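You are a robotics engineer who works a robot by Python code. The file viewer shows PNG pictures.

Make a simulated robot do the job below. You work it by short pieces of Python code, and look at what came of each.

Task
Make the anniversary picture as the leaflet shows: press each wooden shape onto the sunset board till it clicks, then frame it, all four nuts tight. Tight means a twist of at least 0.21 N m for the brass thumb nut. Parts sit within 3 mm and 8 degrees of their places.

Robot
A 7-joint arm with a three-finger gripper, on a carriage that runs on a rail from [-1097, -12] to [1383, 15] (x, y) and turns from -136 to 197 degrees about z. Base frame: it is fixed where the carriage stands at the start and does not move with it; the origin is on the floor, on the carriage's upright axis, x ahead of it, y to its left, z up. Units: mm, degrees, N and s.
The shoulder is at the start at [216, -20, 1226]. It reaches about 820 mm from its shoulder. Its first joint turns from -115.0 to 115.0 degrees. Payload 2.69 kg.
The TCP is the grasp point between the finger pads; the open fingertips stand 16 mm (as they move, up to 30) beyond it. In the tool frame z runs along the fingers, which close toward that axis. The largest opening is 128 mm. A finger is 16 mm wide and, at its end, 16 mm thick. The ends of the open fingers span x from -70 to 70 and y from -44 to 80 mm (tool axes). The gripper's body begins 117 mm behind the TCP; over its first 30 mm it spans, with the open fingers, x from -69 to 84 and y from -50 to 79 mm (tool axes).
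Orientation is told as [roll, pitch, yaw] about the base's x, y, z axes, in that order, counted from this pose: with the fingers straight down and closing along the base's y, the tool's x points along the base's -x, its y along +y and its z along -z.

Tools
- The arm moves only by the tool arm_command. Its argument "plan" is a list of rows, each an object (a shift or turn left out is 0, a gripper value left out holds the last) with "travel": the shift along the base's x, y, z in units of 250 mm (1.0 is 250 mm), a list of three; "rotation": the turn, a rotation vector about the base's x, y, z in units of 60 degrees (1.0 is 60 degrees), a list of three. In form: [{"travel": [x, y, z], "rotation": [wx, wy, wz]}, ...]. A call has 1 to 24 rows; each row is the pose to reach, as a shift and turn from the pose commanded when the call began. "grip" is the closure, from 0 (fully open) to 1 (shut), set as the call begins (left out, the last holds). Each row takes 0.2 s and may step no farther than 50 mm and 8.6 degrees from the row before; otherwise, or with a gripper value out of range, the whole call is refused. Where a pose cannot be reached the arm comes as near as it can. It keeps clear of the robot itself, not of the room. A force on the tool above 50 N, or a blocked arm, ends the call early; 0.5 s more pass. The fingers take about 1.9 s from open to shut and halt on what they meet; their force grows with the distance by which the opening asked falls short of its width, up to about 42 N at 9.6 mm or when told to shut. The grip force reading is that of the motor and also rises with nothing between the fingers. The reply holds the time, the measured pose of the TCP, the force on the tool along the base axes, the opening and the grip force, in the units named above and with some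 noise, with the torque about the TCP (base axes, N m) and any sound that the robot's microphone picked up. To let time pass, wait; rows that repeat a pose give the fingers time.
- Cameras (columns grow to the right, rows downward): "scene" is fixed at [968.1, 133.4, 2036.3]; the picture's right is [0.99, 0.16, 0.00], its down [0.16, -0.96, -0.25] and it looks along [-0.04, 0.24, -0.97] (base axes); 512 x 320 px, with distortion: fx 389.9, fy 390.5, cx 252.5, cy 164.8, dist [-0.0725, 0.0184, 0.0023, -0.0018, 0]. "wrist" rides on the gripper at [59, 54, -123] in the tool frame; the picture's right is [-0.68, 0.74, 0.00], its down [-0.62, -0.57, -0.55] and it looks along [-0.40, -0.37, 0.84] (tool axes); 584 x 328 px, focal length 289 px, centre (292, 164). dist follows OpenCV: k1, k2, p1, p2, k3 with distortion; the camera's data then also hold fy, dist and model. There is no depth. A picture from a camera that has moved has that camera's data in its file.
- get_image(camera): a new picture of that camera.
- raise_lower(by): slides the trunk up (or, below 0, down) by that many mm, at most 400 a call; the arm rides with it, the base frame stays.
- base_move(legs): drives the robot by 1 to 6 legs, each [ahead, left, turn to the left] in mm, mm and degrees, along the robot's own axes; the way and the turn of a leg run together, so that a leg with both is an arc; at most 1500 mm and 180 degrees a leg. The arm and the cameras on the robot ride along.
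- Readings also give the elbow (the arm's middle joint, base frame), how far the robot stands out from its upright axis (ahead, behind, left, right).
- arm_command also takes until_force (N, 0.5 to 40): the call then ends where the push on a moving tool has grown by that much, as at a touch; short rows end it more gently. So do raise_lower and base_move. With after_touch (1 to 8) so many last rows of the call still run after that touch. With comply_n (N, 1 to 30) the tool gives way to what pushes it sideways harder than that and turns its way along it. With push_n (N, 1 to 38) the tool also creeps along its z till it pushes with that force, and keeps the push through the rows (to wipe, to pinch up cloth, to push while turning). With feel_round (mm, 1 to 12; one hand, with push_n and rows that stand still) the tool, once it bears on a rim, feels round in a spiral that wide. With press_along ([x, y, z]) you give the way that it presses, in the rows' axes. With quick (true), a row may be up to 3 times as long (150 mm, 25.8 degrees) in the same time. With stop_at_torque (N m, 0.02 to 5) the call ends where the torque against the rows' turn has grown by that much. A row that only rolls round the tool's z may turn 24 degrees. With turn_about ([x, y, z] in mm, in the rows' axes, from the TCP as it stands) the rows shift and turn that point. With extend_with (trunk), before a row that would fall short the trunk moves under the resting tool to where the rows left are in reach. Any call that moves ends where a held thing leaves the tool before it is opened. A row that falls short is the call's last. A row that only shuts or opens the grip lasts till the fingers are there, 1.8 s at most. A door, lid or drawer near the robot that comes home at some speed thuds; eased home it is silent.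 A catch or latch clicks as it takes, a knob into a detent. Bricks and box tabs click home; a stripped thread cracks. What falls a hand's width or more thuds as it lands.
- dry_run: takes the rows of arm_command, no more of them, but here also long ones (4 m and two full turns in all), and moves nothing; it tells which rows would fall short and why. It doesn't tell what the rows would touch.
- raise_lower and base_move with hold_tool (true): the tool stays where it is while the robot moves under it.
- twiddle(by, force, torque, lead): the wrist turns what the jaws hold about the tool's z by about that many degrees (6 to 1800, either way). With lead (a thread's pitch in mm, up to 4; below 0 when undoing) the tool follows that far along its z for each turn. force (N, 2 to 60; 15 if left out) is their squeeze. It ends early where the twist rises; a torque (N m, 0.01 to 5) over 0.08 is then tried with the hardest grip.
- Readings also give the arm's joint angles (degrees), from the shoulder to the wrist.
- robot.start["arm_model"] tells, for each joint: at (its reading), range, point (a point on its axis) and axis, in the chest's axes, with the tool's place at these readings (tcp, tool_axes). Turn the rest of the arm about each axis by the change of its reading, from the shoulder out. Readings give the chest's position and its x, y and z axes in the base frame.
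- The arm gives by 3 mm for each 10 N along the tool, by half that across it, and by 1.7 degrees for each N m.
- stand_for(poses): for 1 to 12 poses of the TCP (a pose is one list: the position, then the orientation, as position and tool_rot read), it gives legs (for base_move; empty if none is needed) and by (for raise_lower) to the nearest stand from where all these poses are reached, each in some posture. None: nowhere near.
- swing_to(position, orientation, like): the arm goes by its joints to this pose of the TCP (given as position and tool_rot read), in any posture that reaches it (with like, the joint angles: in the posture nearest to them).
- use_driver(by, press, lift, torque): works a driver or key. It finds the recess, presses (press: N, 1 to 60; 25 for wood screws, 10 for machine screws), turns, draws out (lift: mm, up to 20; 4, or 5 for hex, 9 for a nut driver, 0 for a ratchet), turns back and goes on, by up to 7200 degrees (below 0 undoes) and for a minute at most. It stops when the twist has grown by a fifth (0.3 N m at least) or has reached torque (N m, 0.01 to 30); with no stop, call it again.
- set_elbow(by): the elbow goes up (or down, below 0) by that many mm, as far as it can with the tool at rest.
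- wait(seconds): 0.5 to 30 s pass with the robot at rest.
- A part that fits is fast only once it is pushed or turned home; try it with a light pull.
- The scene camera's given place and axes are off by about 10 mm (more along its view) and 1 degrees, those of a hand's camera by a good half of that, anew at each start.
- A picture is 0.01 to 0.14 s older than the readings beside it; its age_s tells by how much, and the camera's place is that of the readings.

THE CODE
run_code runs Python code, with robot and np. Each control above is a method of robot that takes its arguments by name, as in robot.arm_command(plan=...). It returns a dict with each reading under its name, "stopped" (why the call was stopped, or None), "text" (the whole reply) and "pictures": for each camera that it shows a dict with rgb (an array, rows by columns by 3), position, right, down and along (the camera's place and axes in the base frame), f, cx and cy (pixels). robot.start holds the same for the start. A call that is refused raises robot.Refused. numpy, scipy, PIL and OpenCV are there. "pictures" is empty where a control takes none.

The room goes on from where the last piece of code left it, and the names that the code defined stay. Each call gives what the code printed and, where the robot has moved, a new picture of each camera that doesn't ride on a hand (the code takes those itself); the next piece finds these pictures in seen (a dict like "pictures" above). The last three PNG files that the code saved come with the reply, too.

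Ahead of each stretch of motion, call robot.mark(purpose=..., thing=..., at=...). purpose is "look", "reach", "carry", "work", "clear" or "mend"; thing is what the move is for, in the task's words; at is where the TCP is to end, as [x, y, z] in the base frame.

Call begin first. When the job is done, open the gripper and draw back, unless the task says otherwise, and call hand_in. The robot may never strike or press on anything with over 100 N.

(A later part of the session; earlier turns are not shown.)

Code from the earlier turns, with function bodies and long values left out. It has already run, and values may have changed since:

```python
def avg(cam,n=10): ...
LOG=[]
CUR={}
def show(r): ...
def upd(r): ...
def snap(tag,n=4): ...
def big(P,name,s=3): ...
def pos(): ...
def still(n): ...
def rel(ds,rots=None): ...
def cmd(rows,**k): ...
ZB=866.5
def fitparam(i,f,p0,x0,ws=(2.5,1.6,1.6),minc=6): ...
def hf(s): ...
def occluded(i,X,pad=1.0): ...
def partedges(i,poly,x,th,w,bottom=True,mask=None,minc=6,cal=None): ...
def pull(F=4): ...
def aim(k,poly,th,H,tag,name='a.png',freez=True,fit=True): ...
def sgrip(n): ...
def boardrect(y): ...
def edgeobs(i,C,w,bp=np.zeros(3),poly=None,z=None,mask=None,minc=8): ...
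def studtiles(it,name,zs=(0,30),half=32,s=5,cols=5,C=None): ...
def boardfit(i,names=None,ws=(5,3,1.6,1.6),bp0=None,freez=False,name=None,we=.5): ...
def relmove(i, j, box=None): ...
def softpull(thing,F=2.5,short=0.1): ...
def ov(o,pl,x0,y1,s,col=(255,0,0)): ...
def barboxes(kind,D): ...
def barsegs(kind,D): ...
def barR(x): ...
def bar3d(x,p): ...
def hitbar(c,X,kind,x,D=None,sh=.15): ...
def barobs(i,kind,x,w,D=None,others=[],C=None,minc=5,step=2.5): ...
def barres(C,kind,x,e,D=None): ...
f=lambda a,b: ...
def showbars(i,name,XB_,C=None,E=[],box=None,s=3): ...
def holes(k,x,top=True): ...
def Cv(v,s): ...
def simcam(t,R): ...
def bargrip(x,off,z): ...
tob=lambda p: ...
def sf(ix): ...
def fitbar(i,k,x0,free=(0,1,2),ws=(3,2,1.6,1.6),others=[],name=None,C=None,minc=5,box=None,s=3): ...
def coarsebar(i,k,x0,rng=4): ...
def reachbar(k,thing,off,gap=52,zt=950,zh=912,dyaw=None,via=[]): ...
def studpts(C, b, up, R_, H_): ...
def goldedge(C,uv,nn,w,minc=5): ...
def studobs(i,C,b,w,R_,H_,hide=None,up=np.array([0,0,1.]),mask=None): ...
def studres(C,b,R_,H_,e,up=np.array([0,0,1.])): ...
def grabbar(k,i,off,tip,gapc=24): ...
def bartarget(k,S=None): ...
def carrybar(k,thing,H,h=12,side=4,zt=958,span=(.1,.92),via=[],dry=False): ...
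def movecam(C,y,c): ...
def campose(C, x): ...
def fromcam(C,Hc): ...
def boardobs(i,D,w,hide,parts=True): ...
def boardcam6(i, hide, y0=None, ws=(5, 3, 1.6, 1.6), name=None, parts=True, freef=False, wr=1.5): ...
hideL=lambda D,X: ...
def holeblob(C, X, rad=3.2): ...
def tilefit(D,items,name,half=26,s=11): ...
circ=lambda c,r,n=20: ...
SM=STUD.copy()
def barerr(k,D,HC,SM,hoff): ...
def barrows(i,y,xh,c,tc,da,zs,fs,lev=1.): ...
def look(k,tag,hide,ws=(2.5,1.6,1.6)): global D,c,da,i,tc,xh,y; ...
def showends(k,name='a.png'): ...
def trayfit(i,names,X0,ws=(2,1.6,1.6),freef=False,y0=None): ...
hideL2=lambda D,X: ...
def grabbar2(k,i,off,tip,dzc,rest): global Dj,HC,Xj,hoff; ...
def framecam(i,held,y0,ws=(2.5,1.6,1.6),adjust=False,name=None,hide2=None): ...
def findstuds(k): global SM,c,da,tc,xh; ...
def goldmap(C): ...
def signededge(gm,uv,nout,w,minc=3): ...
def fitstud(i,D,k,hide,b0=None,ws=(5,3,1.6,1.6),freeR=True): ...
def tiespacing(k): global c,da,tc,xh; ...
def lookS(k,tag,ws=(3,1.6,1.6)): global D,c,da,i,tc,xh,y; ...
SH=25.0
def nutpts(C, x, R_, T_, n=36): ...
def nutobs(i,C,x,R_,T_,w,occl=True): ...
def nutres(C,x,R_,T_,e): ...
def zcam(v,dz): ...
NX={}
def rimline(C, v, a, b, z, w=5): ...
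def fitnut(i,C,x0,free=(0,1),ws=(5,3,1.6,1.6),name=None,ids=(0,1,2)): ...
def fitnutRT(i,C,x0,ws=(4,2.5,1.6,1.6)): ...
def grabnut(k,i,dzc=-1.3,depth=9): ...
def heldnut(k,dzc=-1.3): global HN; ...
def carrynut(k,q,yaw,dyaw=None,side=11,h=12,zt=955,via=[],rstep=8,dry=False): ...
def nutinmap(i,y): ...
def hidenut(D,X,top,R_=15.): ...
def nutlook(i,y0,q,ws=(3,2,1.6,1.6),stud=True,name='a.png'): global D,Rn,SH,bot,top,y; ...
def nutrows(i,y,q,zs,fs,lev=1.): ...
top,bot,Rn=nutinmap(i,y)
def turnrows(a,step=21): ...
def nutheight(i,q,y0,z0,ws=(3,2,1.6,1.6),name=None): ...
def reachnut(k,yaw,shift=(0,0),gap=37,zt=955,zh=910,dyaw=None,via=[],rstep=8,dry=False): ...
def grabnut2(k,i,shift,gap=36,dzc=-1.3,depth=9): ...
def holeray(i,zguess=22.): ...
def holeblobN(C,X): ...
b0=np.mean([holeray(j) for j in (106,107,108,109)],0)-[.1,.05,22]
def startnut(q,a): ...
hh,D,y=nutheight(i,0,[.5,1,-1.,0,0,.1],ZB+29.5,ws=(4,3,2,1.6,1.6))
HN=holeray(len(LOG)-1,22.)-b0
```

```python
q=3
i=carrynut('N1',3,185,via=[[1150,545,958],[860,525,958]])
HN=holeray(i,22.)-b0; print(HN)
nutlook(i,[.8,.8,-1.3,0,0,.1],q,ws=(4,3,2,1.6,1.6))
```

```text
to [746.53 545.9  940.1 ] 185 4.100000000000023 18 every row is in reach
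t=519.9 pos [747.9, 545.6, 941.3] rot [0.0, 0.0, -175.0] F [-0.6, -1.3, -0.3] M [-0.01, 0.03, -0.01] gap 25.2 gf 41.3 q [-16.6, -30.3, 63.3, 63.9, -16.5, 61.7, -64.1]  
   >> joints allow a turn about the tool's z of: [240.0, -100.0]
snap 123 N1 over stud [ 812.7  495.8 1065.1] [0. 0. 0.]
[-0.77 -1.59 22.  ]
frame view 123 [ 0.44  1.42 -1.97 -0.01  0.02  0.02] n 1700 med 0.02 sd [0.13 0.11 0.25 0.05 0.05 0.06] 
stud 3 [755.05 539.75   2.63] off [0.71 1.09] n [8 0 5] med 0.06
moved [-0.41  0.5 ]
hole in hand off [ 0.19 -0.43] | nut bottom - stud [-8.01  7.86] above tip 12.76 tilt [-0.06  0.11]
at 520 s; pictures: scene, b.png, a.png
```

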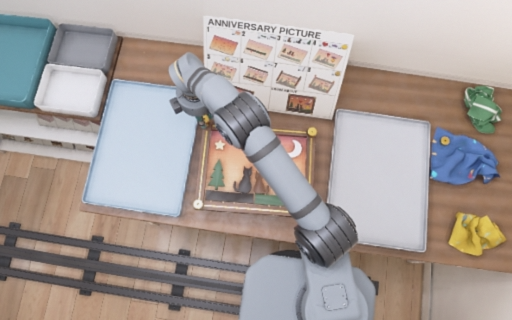

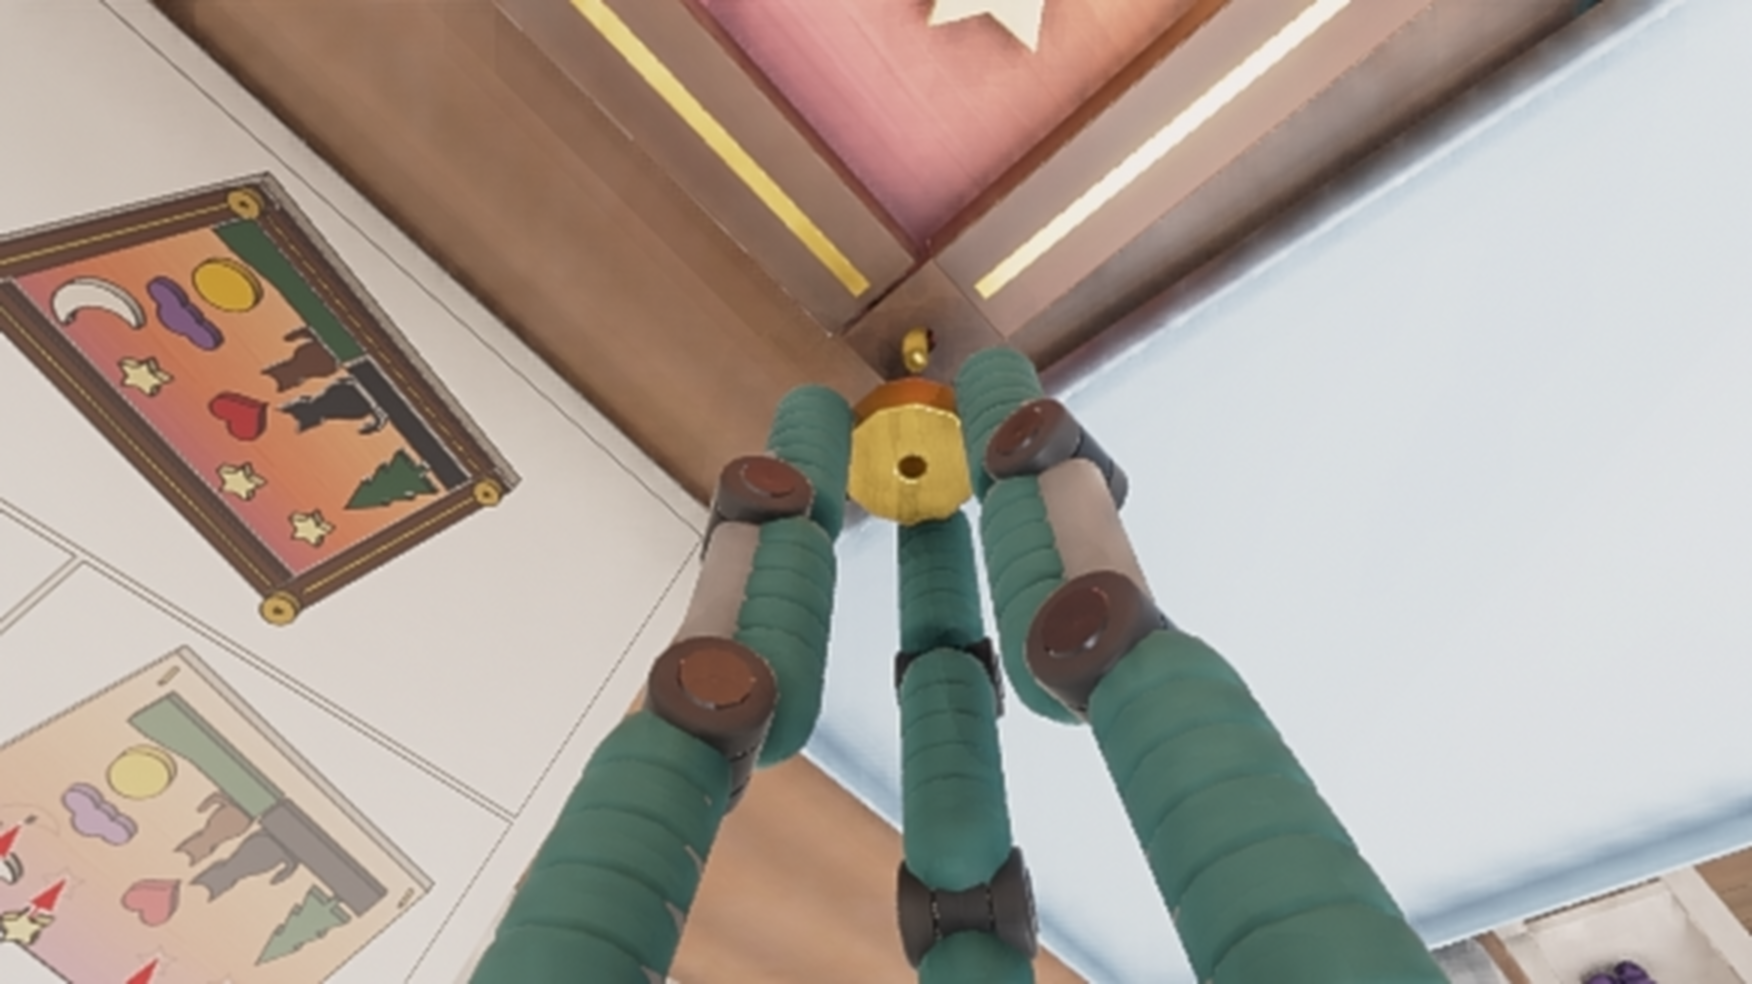

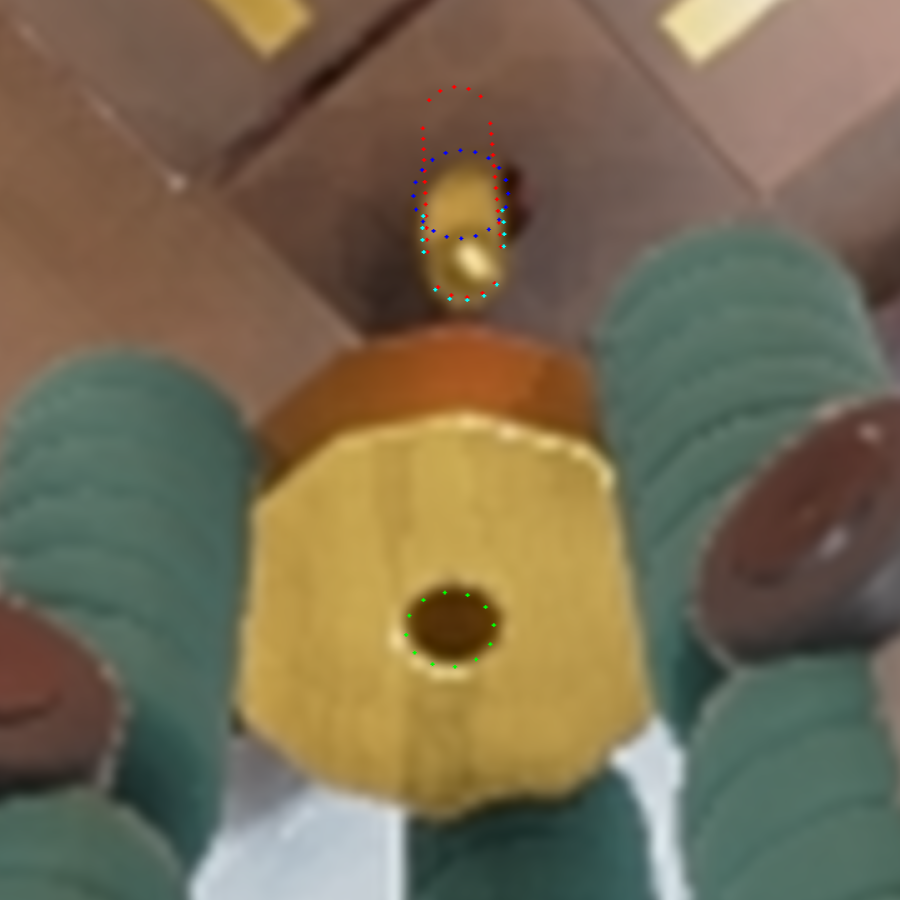

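```python
dz=bot[2]-(ZB+SH+2.5)
cmd(nutrows(i,y,q,[-dz*.15,-dz*.5,-dz*.85,-dz,-dz],[.45,.9,1,1,1],lev=.5))
P=snap('N1 at tip',5); i=len(LOG)-1; nutlook(i,y,q,stud=False)
```

```text
t=521.1 pos [756.7, 538.8, 929.4] rot [0.0, 0.0, -175.0] F [0.7, 0.3, -0.8] M [0.0, 0.03, 0.0] gap 25.2 gf 41.8 q [-14.7, -32.8, 62.8, 67.9, -15.2, 57.5, -62.3]  
   >> joints allow a turn about the tool's z of: [240.0, -110.0]
snap 124 N1 at tip [ 820.2  489.1 1053.9] [0. 0. 0.]
frame view 124 [ 0.21  1.22 -1.32 -0.    0.05  0.01] n 1716 med 0.01 sd [0.12 0.11 0.24 0.05 0.05 0.06] 
hole in hand off [ 0.18 -0.43] | nut bottom - stud [-0.05  0.89] above tip 1.83 tilt [-0.07  0.12]
at 521 s; pictures: scene, a.png
```

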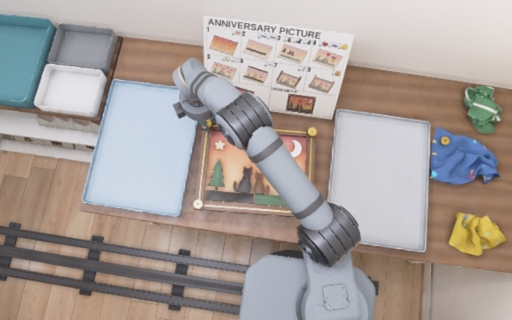

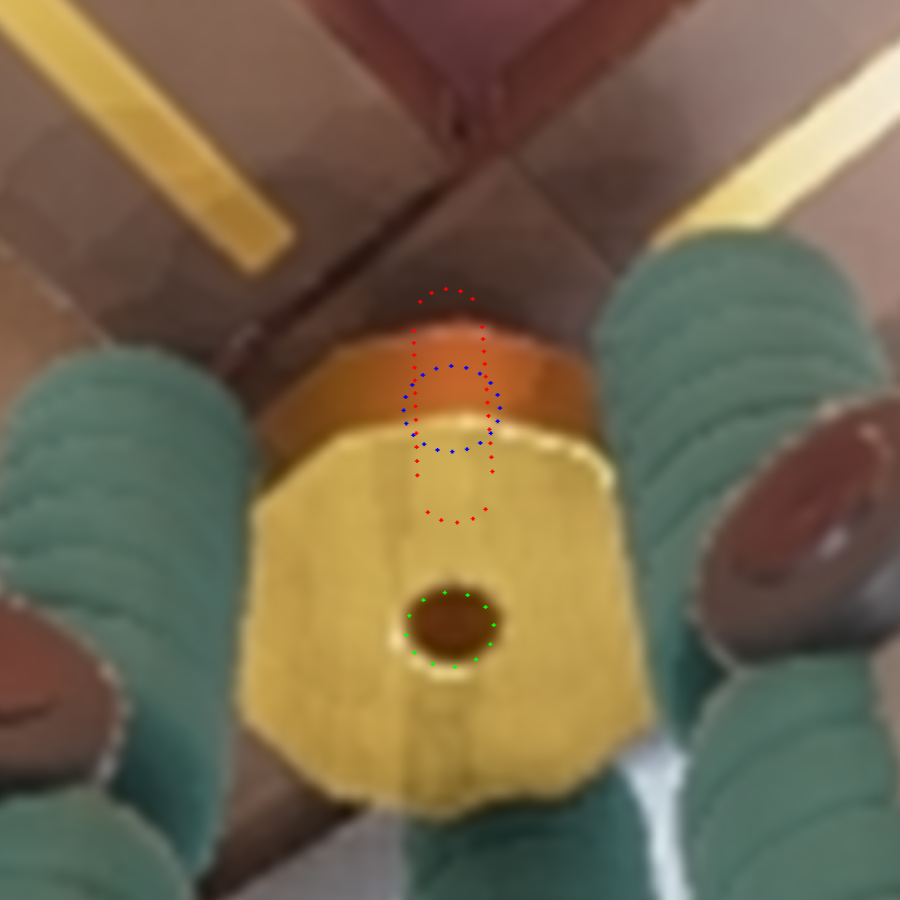

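```python
r=cmd(nutrows(i,y,q,[-.5,-1.5,-2.6,-3.8,-5.2,-6.6,-8,-9.5,-11,-12.5],[1]*10,lev=0),until_force=3.5)
P=snap('N1 on thread',5); i=len(LOG)-1; nutlook(i,y,q,stud=False)
```

```text
t=522.5 pos [756.1, 537.5, 929.8] rot [0.0, -0.1, -175.0] F [0.0, 0.3, -0.3] M [0.01, 0.02, -0.01] gap 25.2 gf 41.7 q [-14.6, -32.9, 62.8, 68.1, -15.1, 57.2, -62.1] STOP stopped in row 5: the force on the tool changed by as much as was asked; the commanded pose now lies on the row's line, as far along as the tool got
   >> joints allow a turn about the tool's z of: [240.0, -110.0]
   >> stopped in row 5: the force on the tool changed by as much as was asked; the commanded pose now lies on the row's line, as far along as the tool got
snap 125 N1 on thread [ 820.3  486.7 1053.1] [0. 0. 0.]
frame view 125 [ 0.53  2.28 -1.7   0.    0.05  0.01] n 1717 med 0.01 sd [0.12 0.11 0.23 0.05 0.05 0.05] 
hole in hand off [ 0.18 -0.43] | nut bottom - stud [-0.07  0.26] above tip 1.33 tilt [-0.    0.18]
at 523 s; pictures: scene, a.png
```

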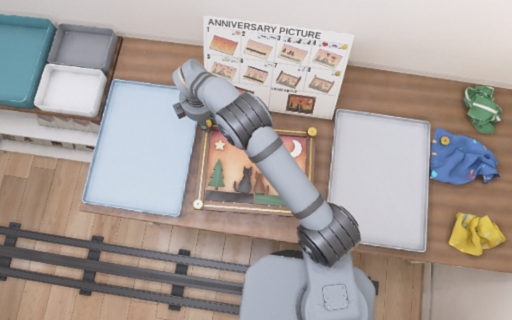

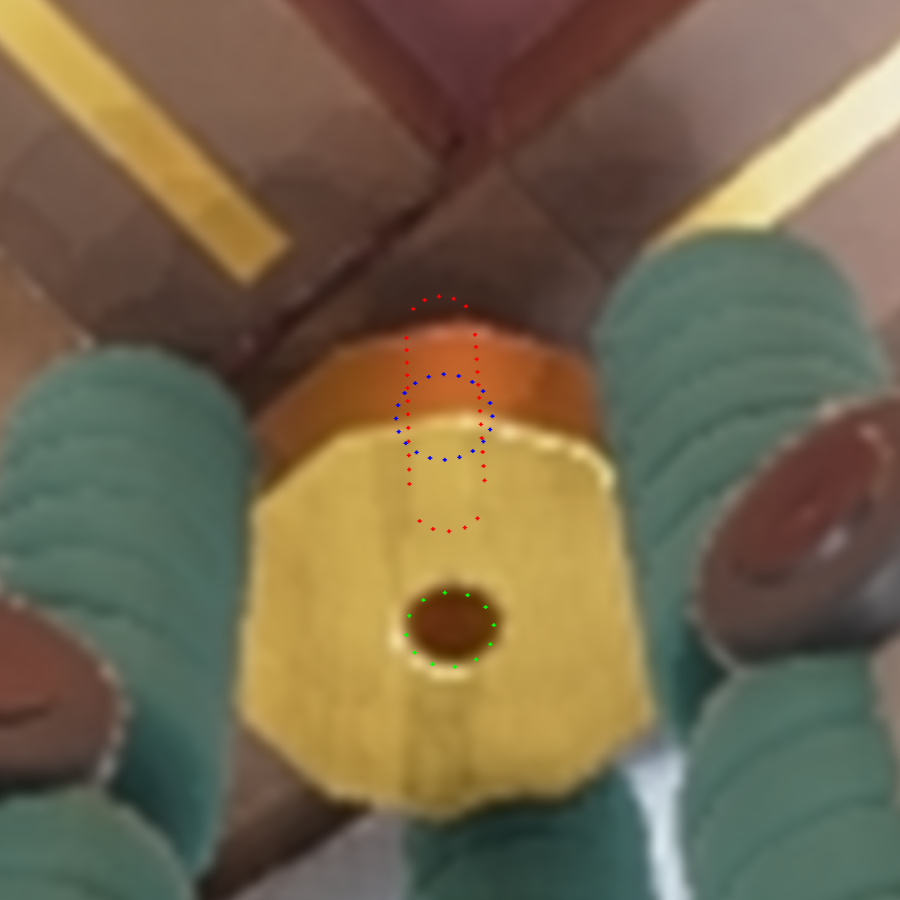

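```python
zs=[-.3,-1,-1.8,-2.7,-3.7,-4.8,-6,-7.3,-8.6,-10,-11.4]
r=cmd(rel([[.1,-.35,z] for z in zs]),until_force=3.5)
P=snap('N1 on thread',5); i=len(LOG)-1; nutlook(i,y,q,stud=False)
```

```text
t=523.9 pos [756.9, 536.7, 929.2] rot [0.0, 0.0, -175.0] F [0.0, -0.6, 0.5] M [0.02, 0.03, -0.01] gap 25.2 gf 41.6 q [-14.5, -33.1, 62.7, 68.4, -15.1, 57.0, -61.9] STOP stopped in row 4: the force on the tool changed by as much as was asked; the commanded pose now lies on the row's line, as far along as the tool got
   >> joints allow a turn about the tool's z of: [240.0, -110.0]
   >> stopped in row 4: the force on the tool changed by as much as was asked; the commanded pose now lies on the row's line, as far along as the tool got
snap 126 N1 on thread [ 820.3  486.2 1052.6] [0. 0. 0.]
frame view 126 [ 0.33  1.92 -1.11  0.01  0.04  0.06] n 1717 med 0.01 sd [0.12 0.1  0.22 0.05 0.05 0.06] 
hole in hand off [ 0.17 -0.43] | nut bottom - stud [ 0.24 -0.83] above tip 1.31 tilt [-0.05  0.11]
at 524 s; pictures: scene, a.png
```

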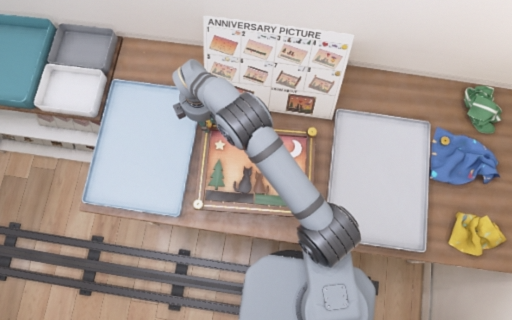

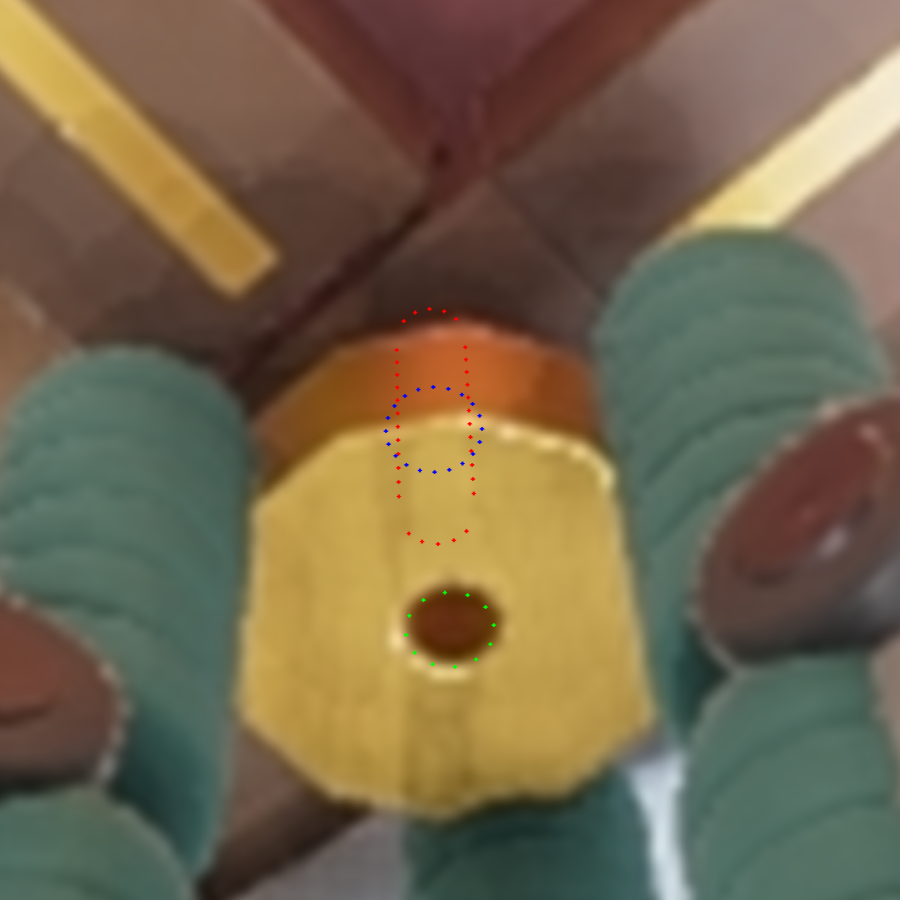

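```python
from PIL import Image
tiles=[]
for k in (107,109,115,117,123,126):
    a=np.clip(LOG[k]['rgb'],0,255).astype(np.uint8)[105:190,265:345]
    tiles.append(np.array(Image.fromarray(a).resize((560,595),Image.BICUBIC)))
Image.fromarray(np.vstack([np.hstack(tiles[0::2]),np.hstack(tiles[1::2])])).save('b.png')
HNs=HN.copy(); SMs=SM.copy() if hasattr(SM,'copy') else None; ys=y.copy()
for k,qq in ((108,2),(109,2),(116,0),(117,0),(124,3),(125,3),(126,3)):
    HN=holeray(k,22.)-b0; print(k,'HN',HN)
    nutlook(k,[.5,1.2,-1.3,0,0,.1],qq,ws=(4,3,2,1.6,1.6),stud=False,name=None)
HN=HNs; y=ys
```

```text
108 HN [ 0.09  0.07 22.  ]
frame view 108 [ 1.17  1.29 -1.04  0.05  0.01 -0.  ] n 1745 med 0.02 sd [0.08 0.1  0.16 0.05 0.05 0.03] 
hole in hand off [-0.09 -0.46] | nut bottom - stud [ 0.31 -0.83] above tip 3.37 tilt [-0.47 -0.08]
109 HN [ 0.09  0.06 22.  ]
frame view 109 [ 1.49  1.89 -1.96  0.06 -0.03  0.05] n 1728 med 0.02 sd [0.09 0.1  0.17 0.05 0.05 0.04] 
hole in hand off [-0.09 -0.46] | nut bottom - stud [-0.04  0.48] above tip -5.56 tilt [-0.02  0.05]
116 HN [-0.14 -1.16 22.  ]
frame view 116 [ 1.56  1.85 -0.78  0.    0.01  0.12] n 1925 med 0.00 sd [0.08 0.06 0.14 0.03 0.04 0.02] 
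hole in hand off [ 0.28 -0.33] | nut bottom - stud [ 0.96 -0.68] above tip 3.76 tilt [0.03 0.04]
117 HN [-0.1  -1.09 22.  ]
frame view 117 [ 1.03  0.99 -0.49  0.01  0.01  0.12] n 1918 med 0.00 sd [0.07 0.07 0.15 0.03 0.05 0.02] 
hole in hand off [ 0.3  -0.33] | nut bottom - stud [-0.19  0.05] above tip -5.11 tilt [0.04 0.07]
124 HN [-0.78 -1.59 22.  ]
frame view 124 [ 0.21  1.22 -1.32 -0.    0.05  0.01] n 1716 med 0.01 sd [0.12 0.11 0.24 0.05 0.05 0.06] 
hole in hand off [ 0.19 -0.43] | nut bottom - stud [-0.06  0.88] above tip 1.83 tilt [-0.07  0.12]
125 HN [-0.78 -1.59 22.  ]
frame view 125 [ 0.53  2.28 -1.7   0.    0.05  0.01] n 1717 med 0.01 sd [0.12 0.11 0.23 0.05 0.05 0.05] 
hole in hand off [ 0.19 -0.43] | nut bottom - stud [-0.08  0.25] above tip 1.33 tilt [-0.    0.18]
126 HN [-0.79 -1.59 22.  ]
frame view 126 [ 0.33  1.92 -1.11  0.01  0.04  0.06] n 1717 med 0.01 sd [0.12 0.1  0.22 0.05 0.05 0.06] 
hole in hand off [ 0.19 -0.43] | nut bottom - stud [ 0.22 -0.84] above tip 1.31 tilt [-0.05  0.11]
at 524 s; pictures: b.png
```

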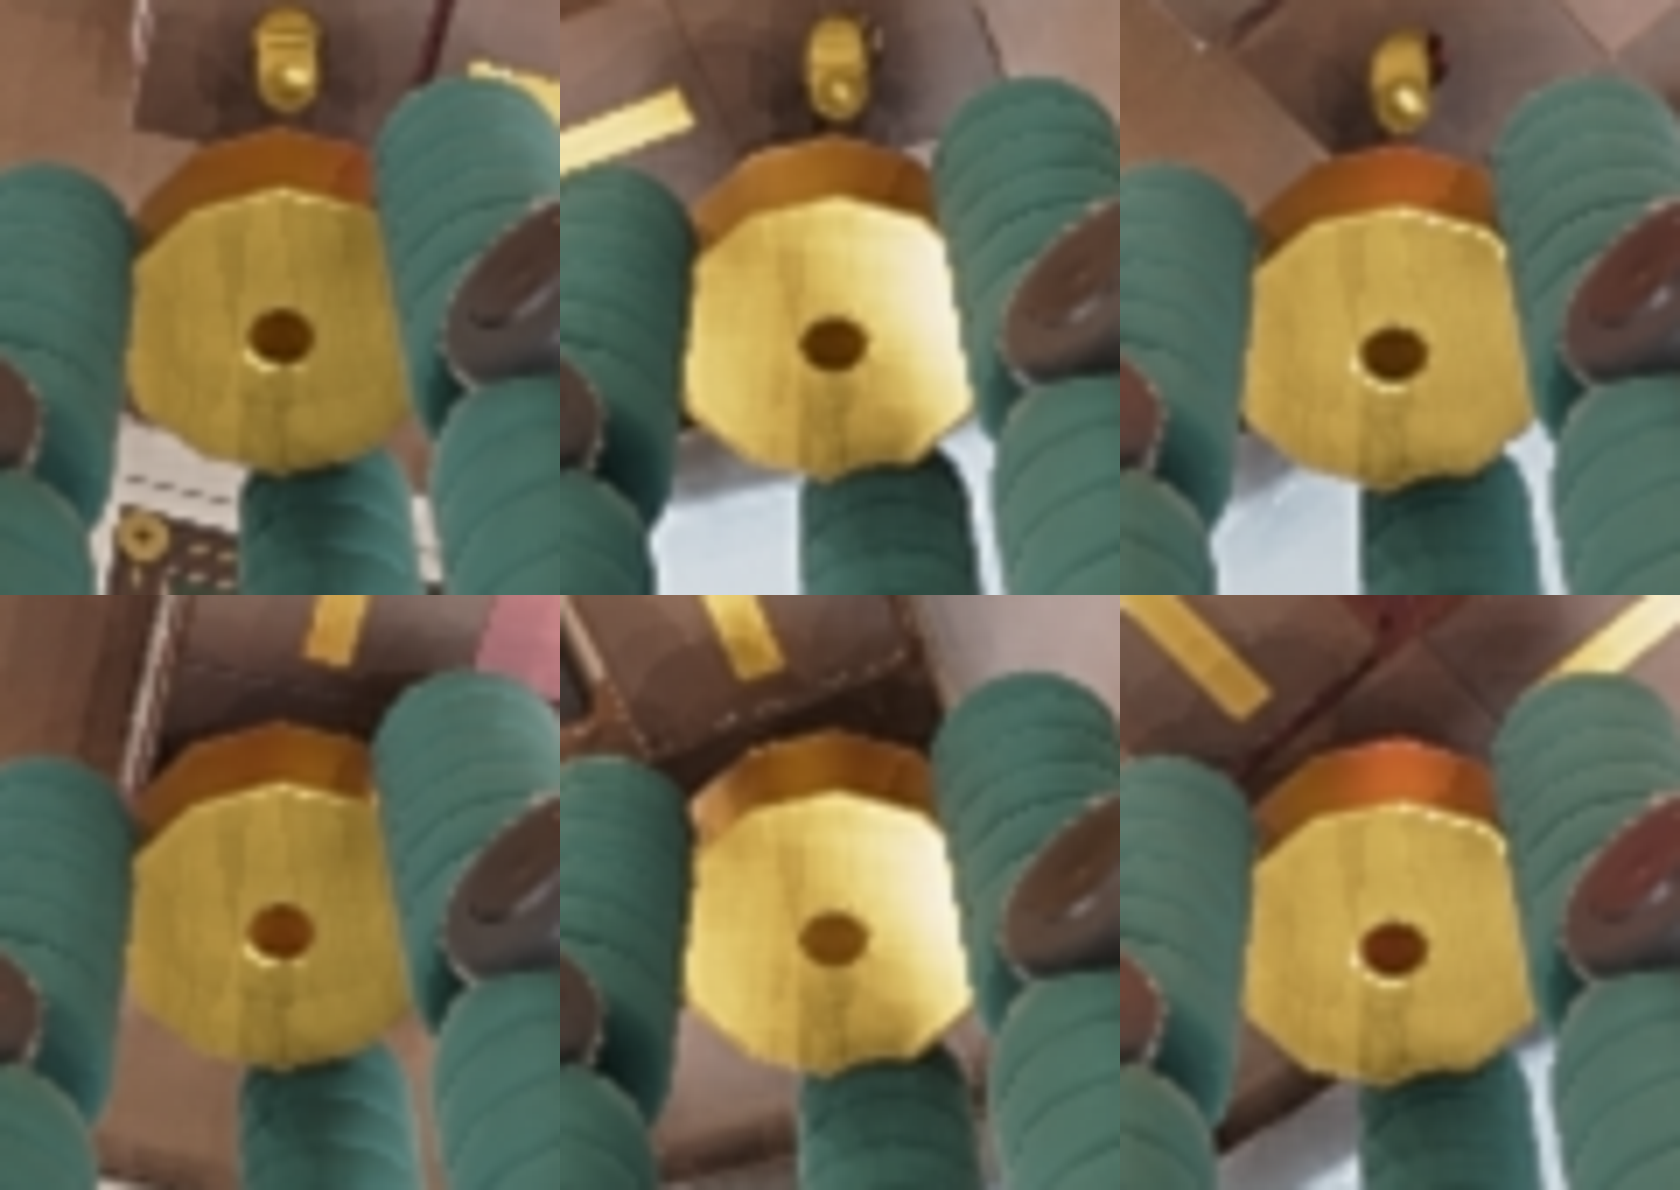

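```python
r=cmd(still(2),push_n=5,feel_round=2.5)
P=snap('N1 felt',5); i=len(LOG)-1; nutlook(i,y,q,stud=False)
```

```text
t=528.6 pos [755.2, 539.3, 920.2] rot [0.1, -0.1, -175.0] F [-0.1, -0.3, -0.1] M [-0.02, 0.04, -0.07] gap 25.7 gf 41.8 q [-15.2, -32.1, 64.4, 66.8, -14.9, 57.1, -62.5] STOP stopped in row 2: it sank and bears again, or is held from two sides; the commanded pose is now the measured one
   >> mean force: [-0.17, -0.38, 3.12]
   >> joints allow a turn about the tool's z of: [240.0, -110.0]
   >> the tool went since the first touch: [-1.2, 2.3, -8.8]
   >> stopped in row 2: it sank and bears again, or is held from two sides; the commanded pose is now the measured one
snap 127 N1 felt [ 819.3  489.5 1044.1] [0. 0. 0.]
frame view 127 [ 0.06  1.29 -1.3   0.02  0.04  0.16] n 1715 med 0.01 sd [0.11 0.09 0.22 0.05 0.05 0.06] 
hole in hand off [ 0.1  -0.37] | nut bottom - stud [-1.33  1.12] above tip -7.77 tilt [-0.2   0.12]
at 529 s; pictures: scene, a.png
```

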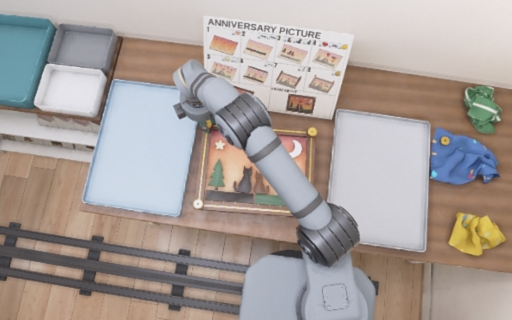

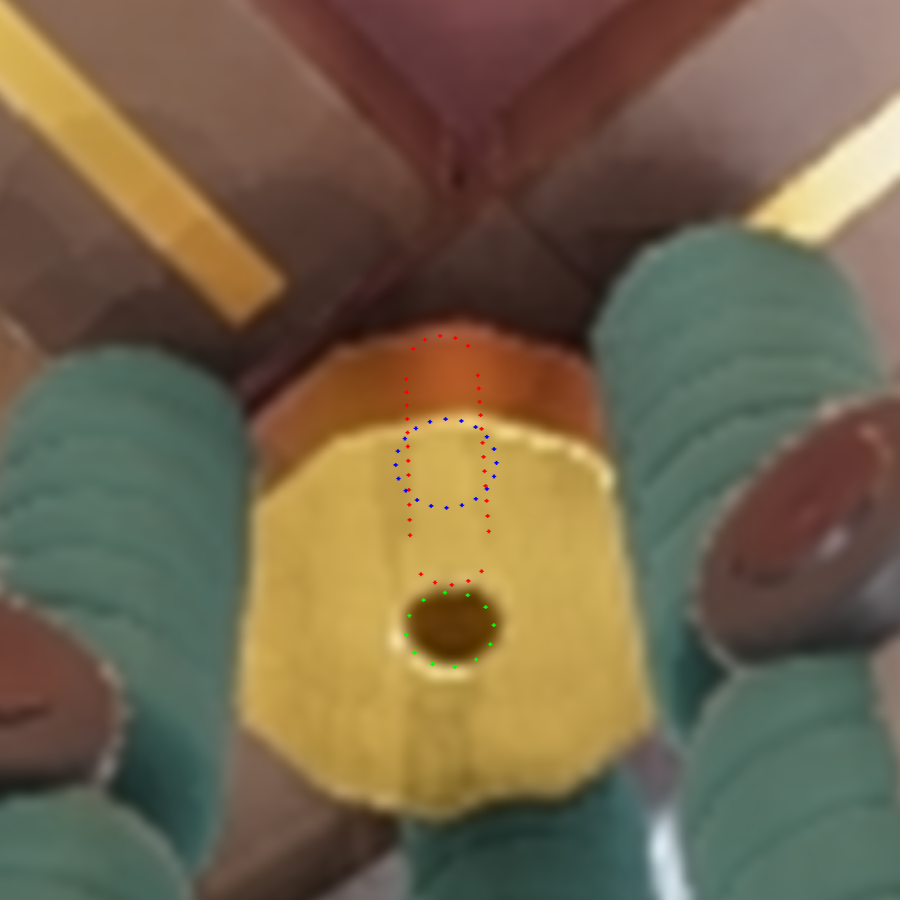

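```python
hh,_,_=nutheight(i,q,y,ZB+33.2)
HN=holeray(i,19.4)-b0; print(HN)
r=startnut(q,205)
P=snap('N1 turned',5); i=len(LOG)-1; big(P,'b.png',3)
hh,D,y=nutheight(i,q,[.5,1,-1.,0,0,.1],ZB+32.8,ws=(4,3,2,1.6,1.6))
```

```text
frame view 127 [ 0.06  1.29 -1.3   0.02  0.04  0.16] n 1715 med 0.01 sd [0.11 0.09 0.22 0.05 0.05 0.06] 
nut top above board 32.84 side [-0.01 -0.01] TCP-stud [-0.35 -0.28] tips above bar 9.1
[ 0.4  -0.63 19.4 ]
t=531.3 pos [754.8, 540.7, 920.6] rot [0.4, 0.1, -20.1] F [-1.2, -0.4, 4.3] M [-0.06, 0.02, 0.01] gap 25.7 gf 41.8 q [-28.6, -14.7, 61.6, 73.8, -14.0, 51.8, 140.7]  
   >> joints allow a turn about the tool's z of: [30.0, -310.0]
snap 128 N1 turned [ 718.7  609.4 1043.7] [0. 0. 0.]
frame view 128 [-0.72  0.62 -0.39 -0.08 -0.03  0.17] n 1878 med 0.03 sd [0.09 0.08 0.18 0.04 0.03 0.02] 
nut top above board 32.38 side [0.04 0.03] TCP-stud [0.23 0.71] tips above bar 9.9
at 531 s; pictures: scene, b.png
```

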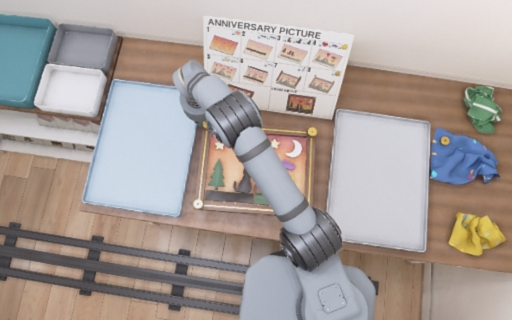

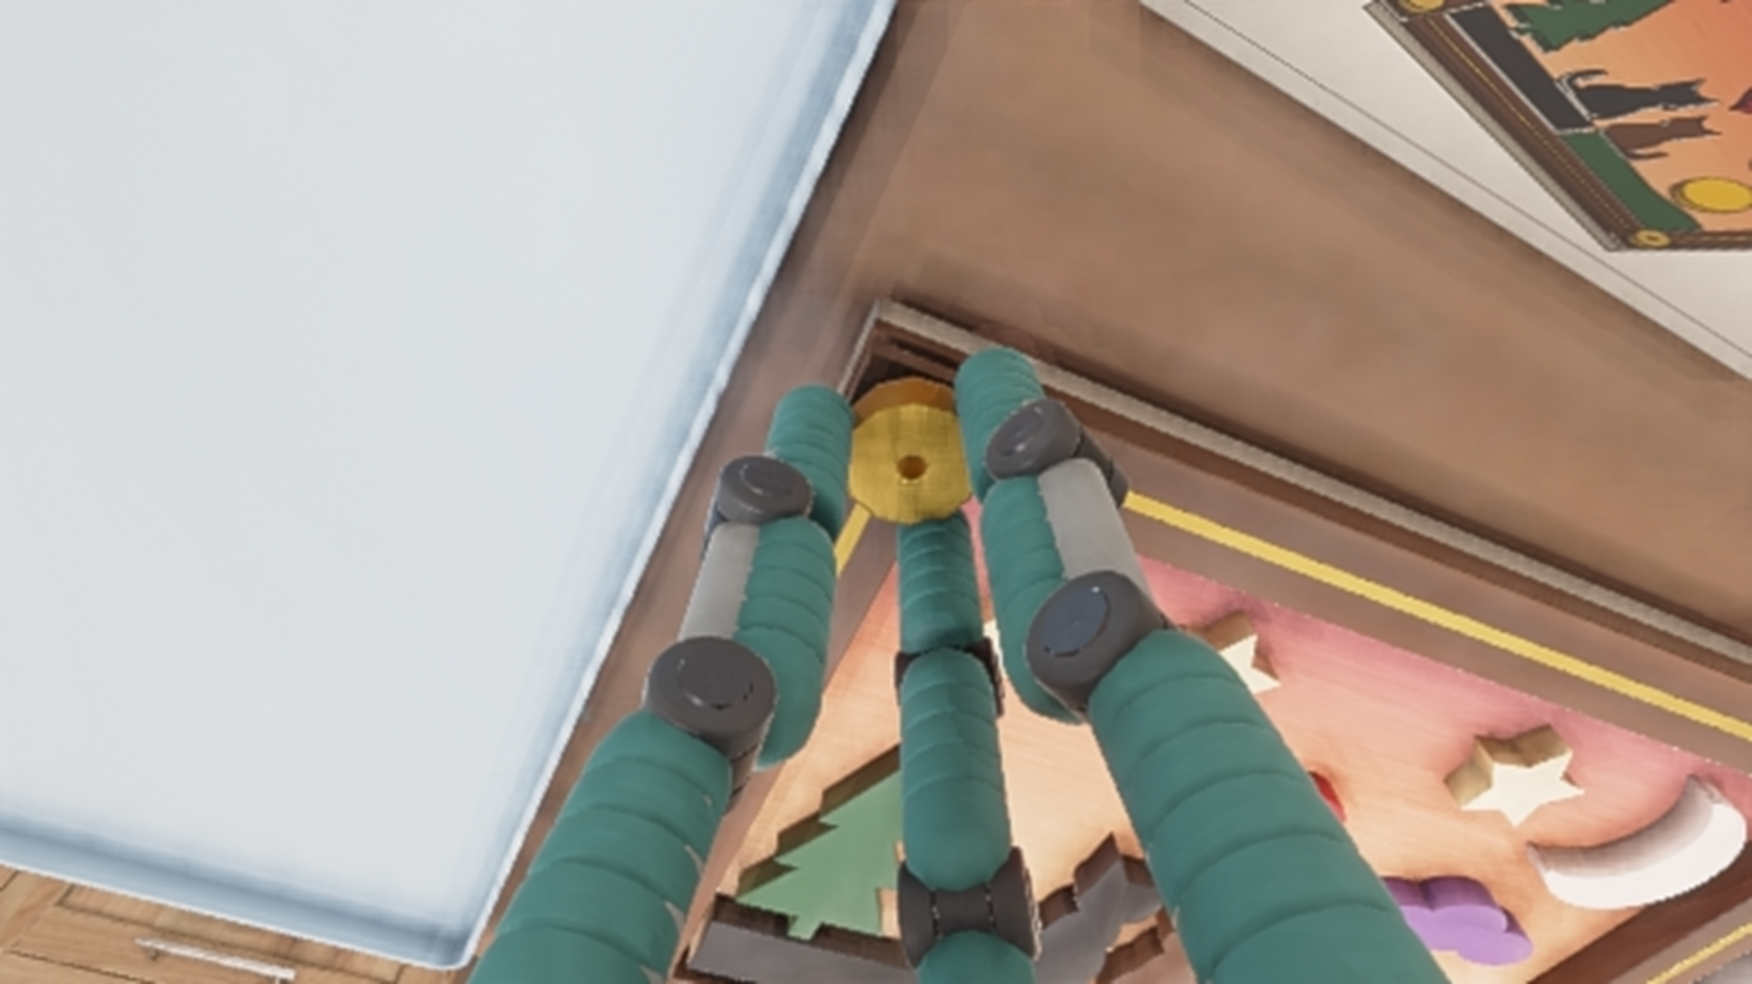

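```python
p=pos(); robot.mark(purpose='work',thing='brass thumb nut (tighten)',at=[p[0],p[1],p[2]-3])
r=upd(robot.twiddle(by=1800,force=15,torque=.29,lead=.8)); show(r)
P=snap('N1 twiddled',5); i=len(LOG)-1; big(P,'b.png',3)
hh,D,y=nutheight(i,q,[.5,1,-1.,0,0,.1],ZB+30.3,ws=(4,3,2,1.6,1.6))
```

```text
t=596.2 pos [755.1, 541.0, 915.9] rot [-0.1, -0.8, -31.4] F [0.0, 0.7, -0.6] M [0.02, -0.01, 0.0] gap 40.1 gf 0.0 q [-38.0, -2.0, 62.2, 73.4, -14.1, 52.7, 148.3]  
   >> mean force: [-0.18, 0.08, 0.28]
   >> fingers rolled: 1090.0
   >> strokes: 7
snap 129 N1 twiddled [ 731.1  616.6 1039.5] [0. 0. 0.]
frame view 129 [-0.57  0.74 -1.35 -0.1   0.09  0.14] n 1865 med 0.03 sd [0.08 0.08 0.13 0.03 0.02 0.03] 
nut top above board 29.72 side [-0.04 -0.01] TCP-stud [0.22 0.47] tips above bar 5.3
at 596 s; pictures: scene, b.png
```

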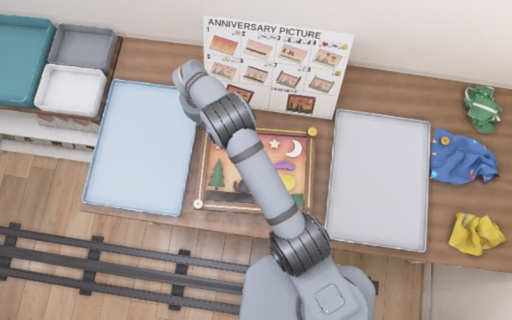

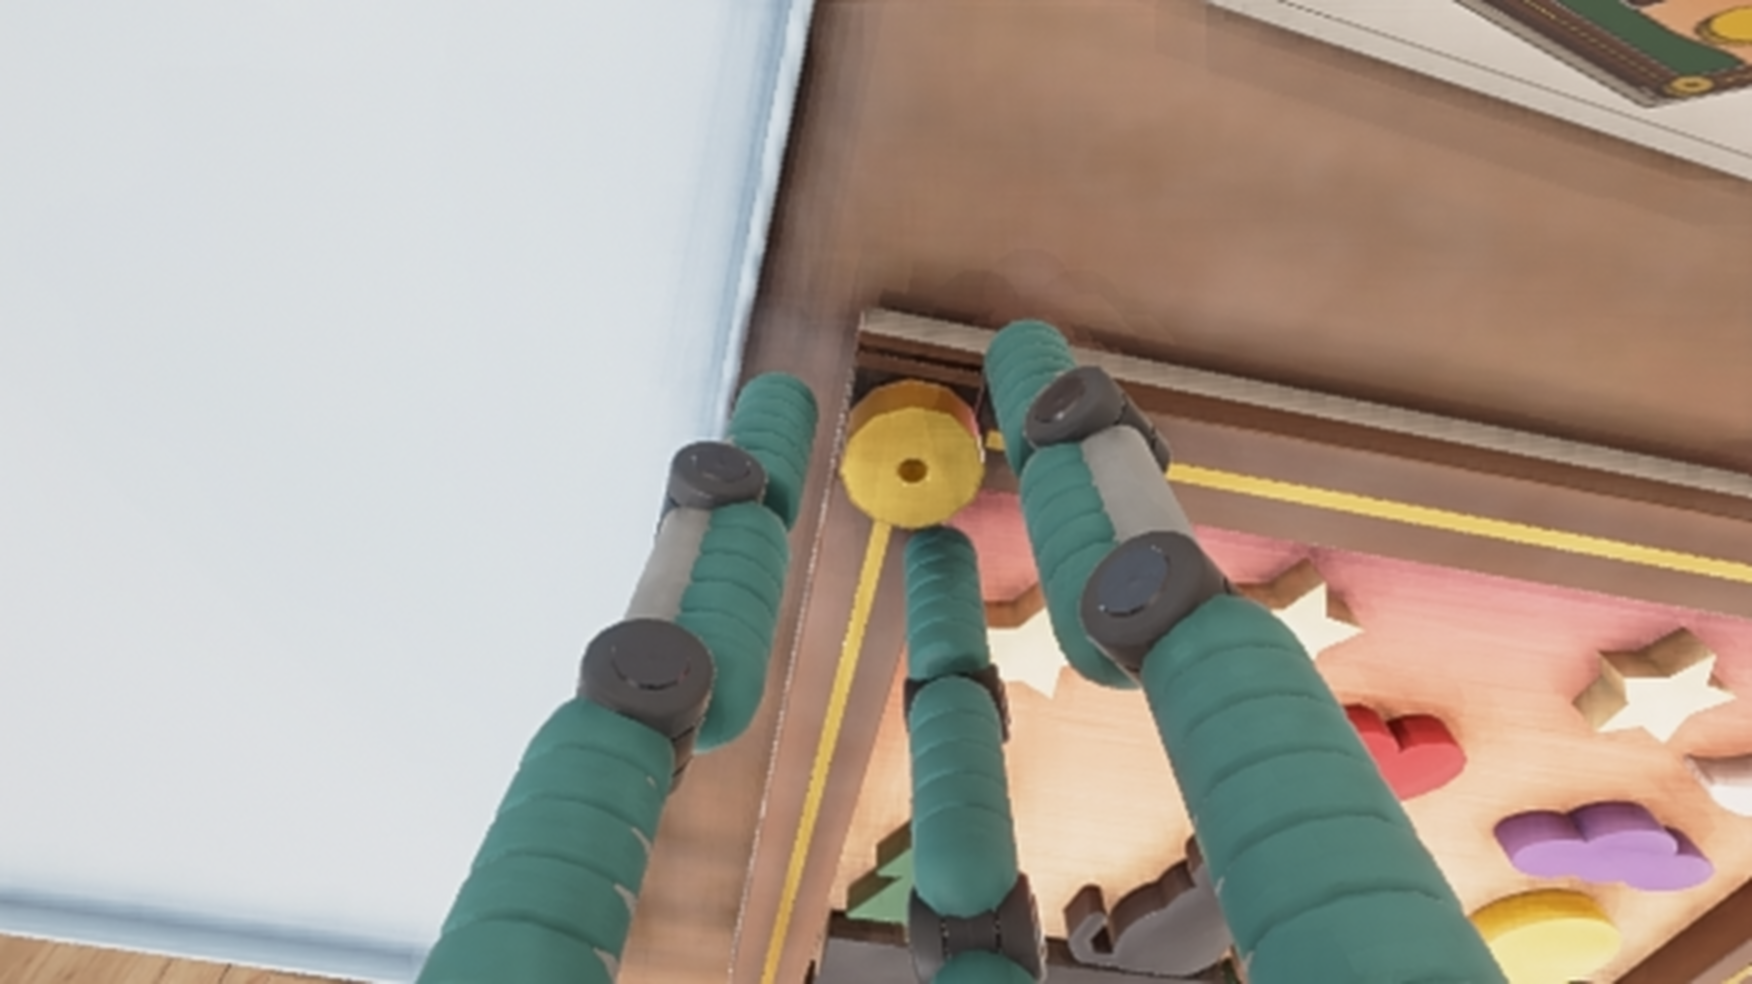

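```python
r=upd(robot.twiddle(by=1800,force=15,torque=.29,lead=.8)); show(r)
P=snap('N1 twiddled 2',5); i=len(LOG)-1; big(P,'b.png',3)
hh,D,y=nutheight(i,q,[.5,1,-1.,0,0,.1],ZB+29.3,ws=(4,3,2,1.6,1.6))
```

```text
t=618.6 pos [754.3, 540.4, 915.0] rot [-0.9, 0.2, 30.7] F [-0.9, 0.3, -0.2] M [0.0, 0.0, 0.01] gap 39.2 gf 0.0 q [-32.1, -9.8, 62.6, 72.8, -13.6, 52.9, 87.6] STOP the twist at the wrist rose to the torque asked for
   >> mean force: [0.22, 0.05, 0.0]
   >> fingers rolled: 140.0
   >> strokes: 3
   >> stopped: the twist at the wrist rose to the torque asked for
snap 130 N1 twiddled 2 [ 675.1  556.1 1037.9] [0. 0. 0.]
frame view 130 [-0.04 -0.47 -0.93 -0.08 -0.14  0.28] n 1971 med 0.02 sd [0.08 0.14 0.15 0.03 0.03 0.03] 
nut top above board 29.18 side [0.01 0.05] TCP-stud [-0.24 -0.27] tips above bar 4.2
at 619 s; pictures: scene, b.png
```

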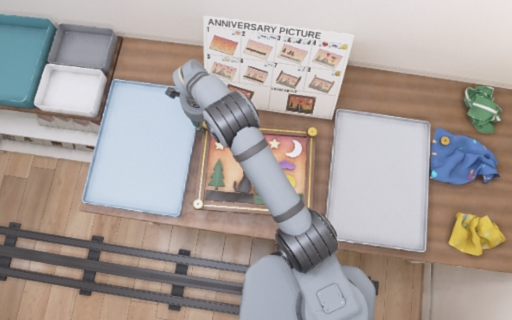

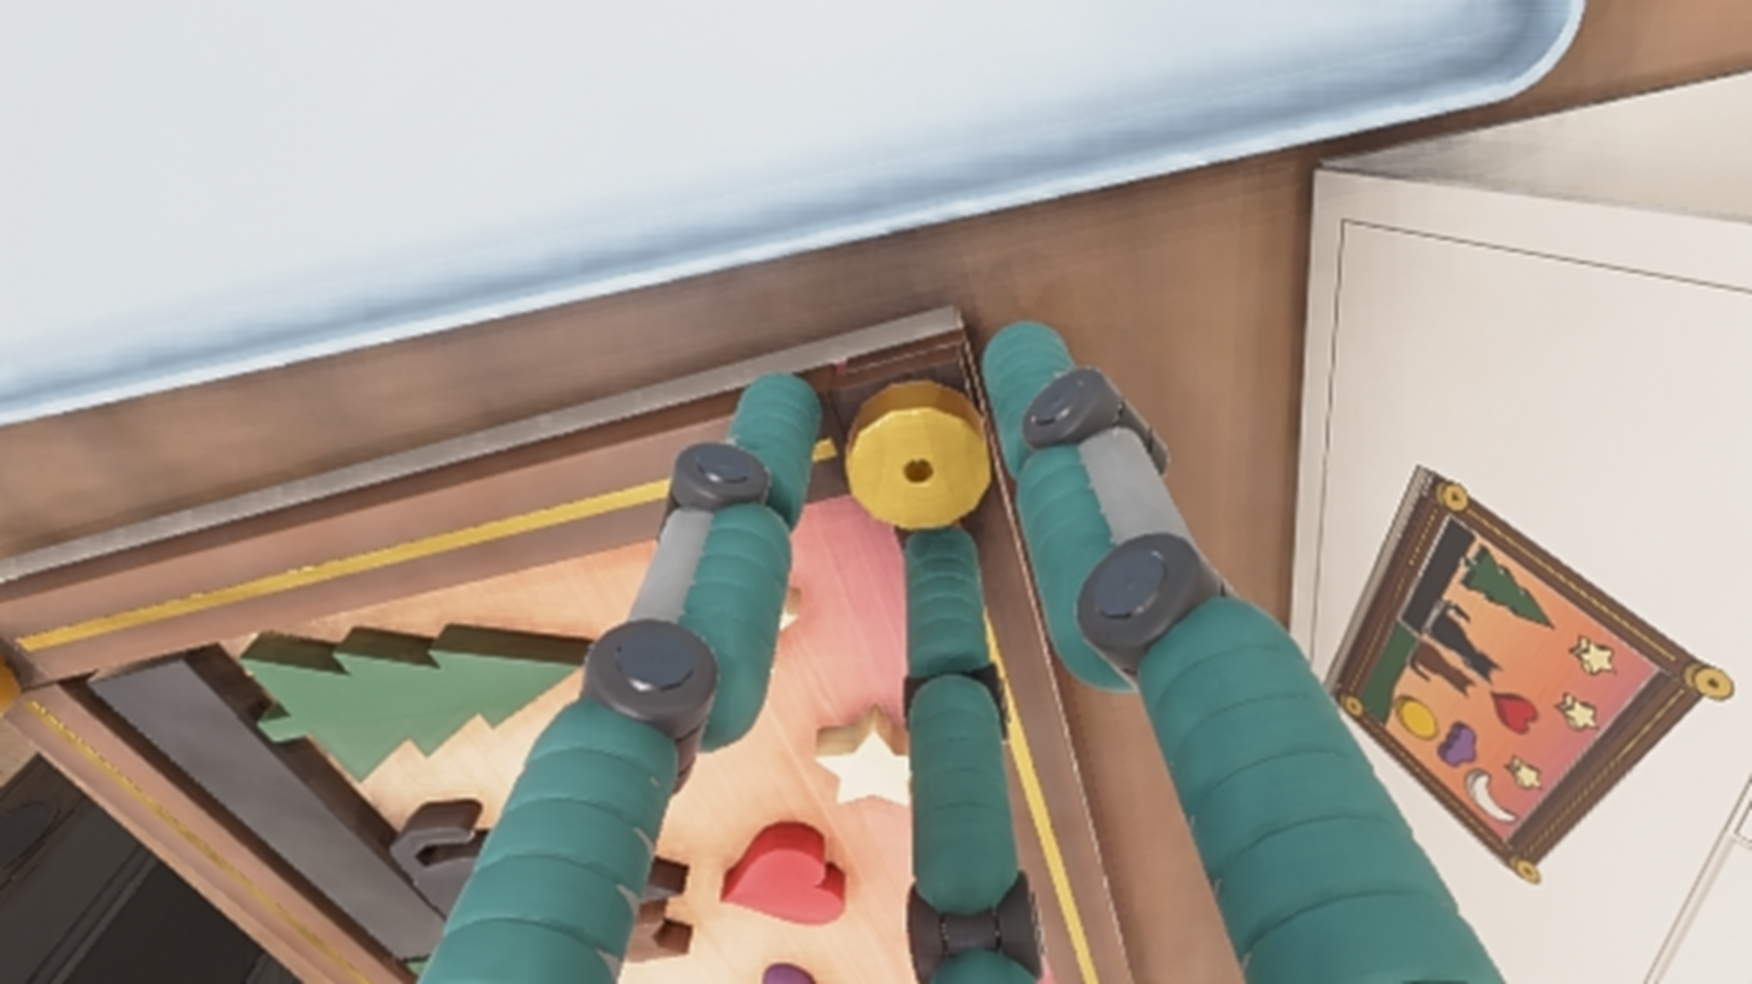

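```python
NUTS=globals().get('NUTS',{}); NUTS['TL']=('N1',1435,29.2)
print(r['text'])
BR=[1103.5,314.3,920]
def P6(p,yw): return [float(p[0]),float(p[1]),float(p[2]),0,0,float(yw)]
n4=[1518.5,616.3,886]
print('N4 only',robot.stand_for(poses=[P6(n4,30)])['text'])
print('BR only',robot.stand_for(poses=[P6(BR,a) for a in (0,90,180,-90)])['text'])
print('both',robot.stand_for(poses=[P6(n4,30)]+[P6(BR,a) for a in (0,90,180,-90)])['text'])
S=avg('scene',6); 
Image.fromarray(np.clip(S if isinstance(S,np.ndarray) else S['rgb'],0,255).astype(np.uint8)).resize((1536,960),Image.BICUBIC).save('a.png')
Image.fromarray(robot.start['pictures']['scene']['rgb']).resize((1536,960),Image.BICUBIC).save('b.png')
```

```text
time: 618.6
position: [754.3, 540.4, 915.0]
tool_rot: [-0.9, 0.2, 30.7]
contact_force: [-0.9, 0.3, -0.2]
mean force: [0.22, 0.05, 0.0]
moment: [0.0, 0.0, 0.01]
finger_gap: 39.2
gripper_force: 0.0
joint angles: [-32.1, -9.8, 62.6, 72.8, -13.6, 52.9, 87.6]
elbow: [878.5, 405.6, 1339.6]
trunk travel left (down, up): [-853.0, 137.0]
robot x, y, heading: [1146.2, 12.2, 90.7]
stands out: [603.0, 218.0, 2457.0, 443.0]
chest position: [1149.6, 13.8, 1235.2]
chest axes: [[-0.0116, 0.9999, 0.0], [-0.9999, -0.0116, 0.0], [0.0, 0.0, 1.0]]
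fingers rolled: 140.0
strokes: 3
stopped: the twist at the wrist rose to the torque asked for
N4 only legs: [[-0.5, -225.7, 0.0], [0.0, 0.0, -15.0]]
by: 0.0
BR only legs: []
by: 100.0
both legs: [[-0.5, -225.7, 0.0], [0.0, 0.0, -15.0]]
by: 0.0
at 619 s; pictures: scene, a.png, b.png
```

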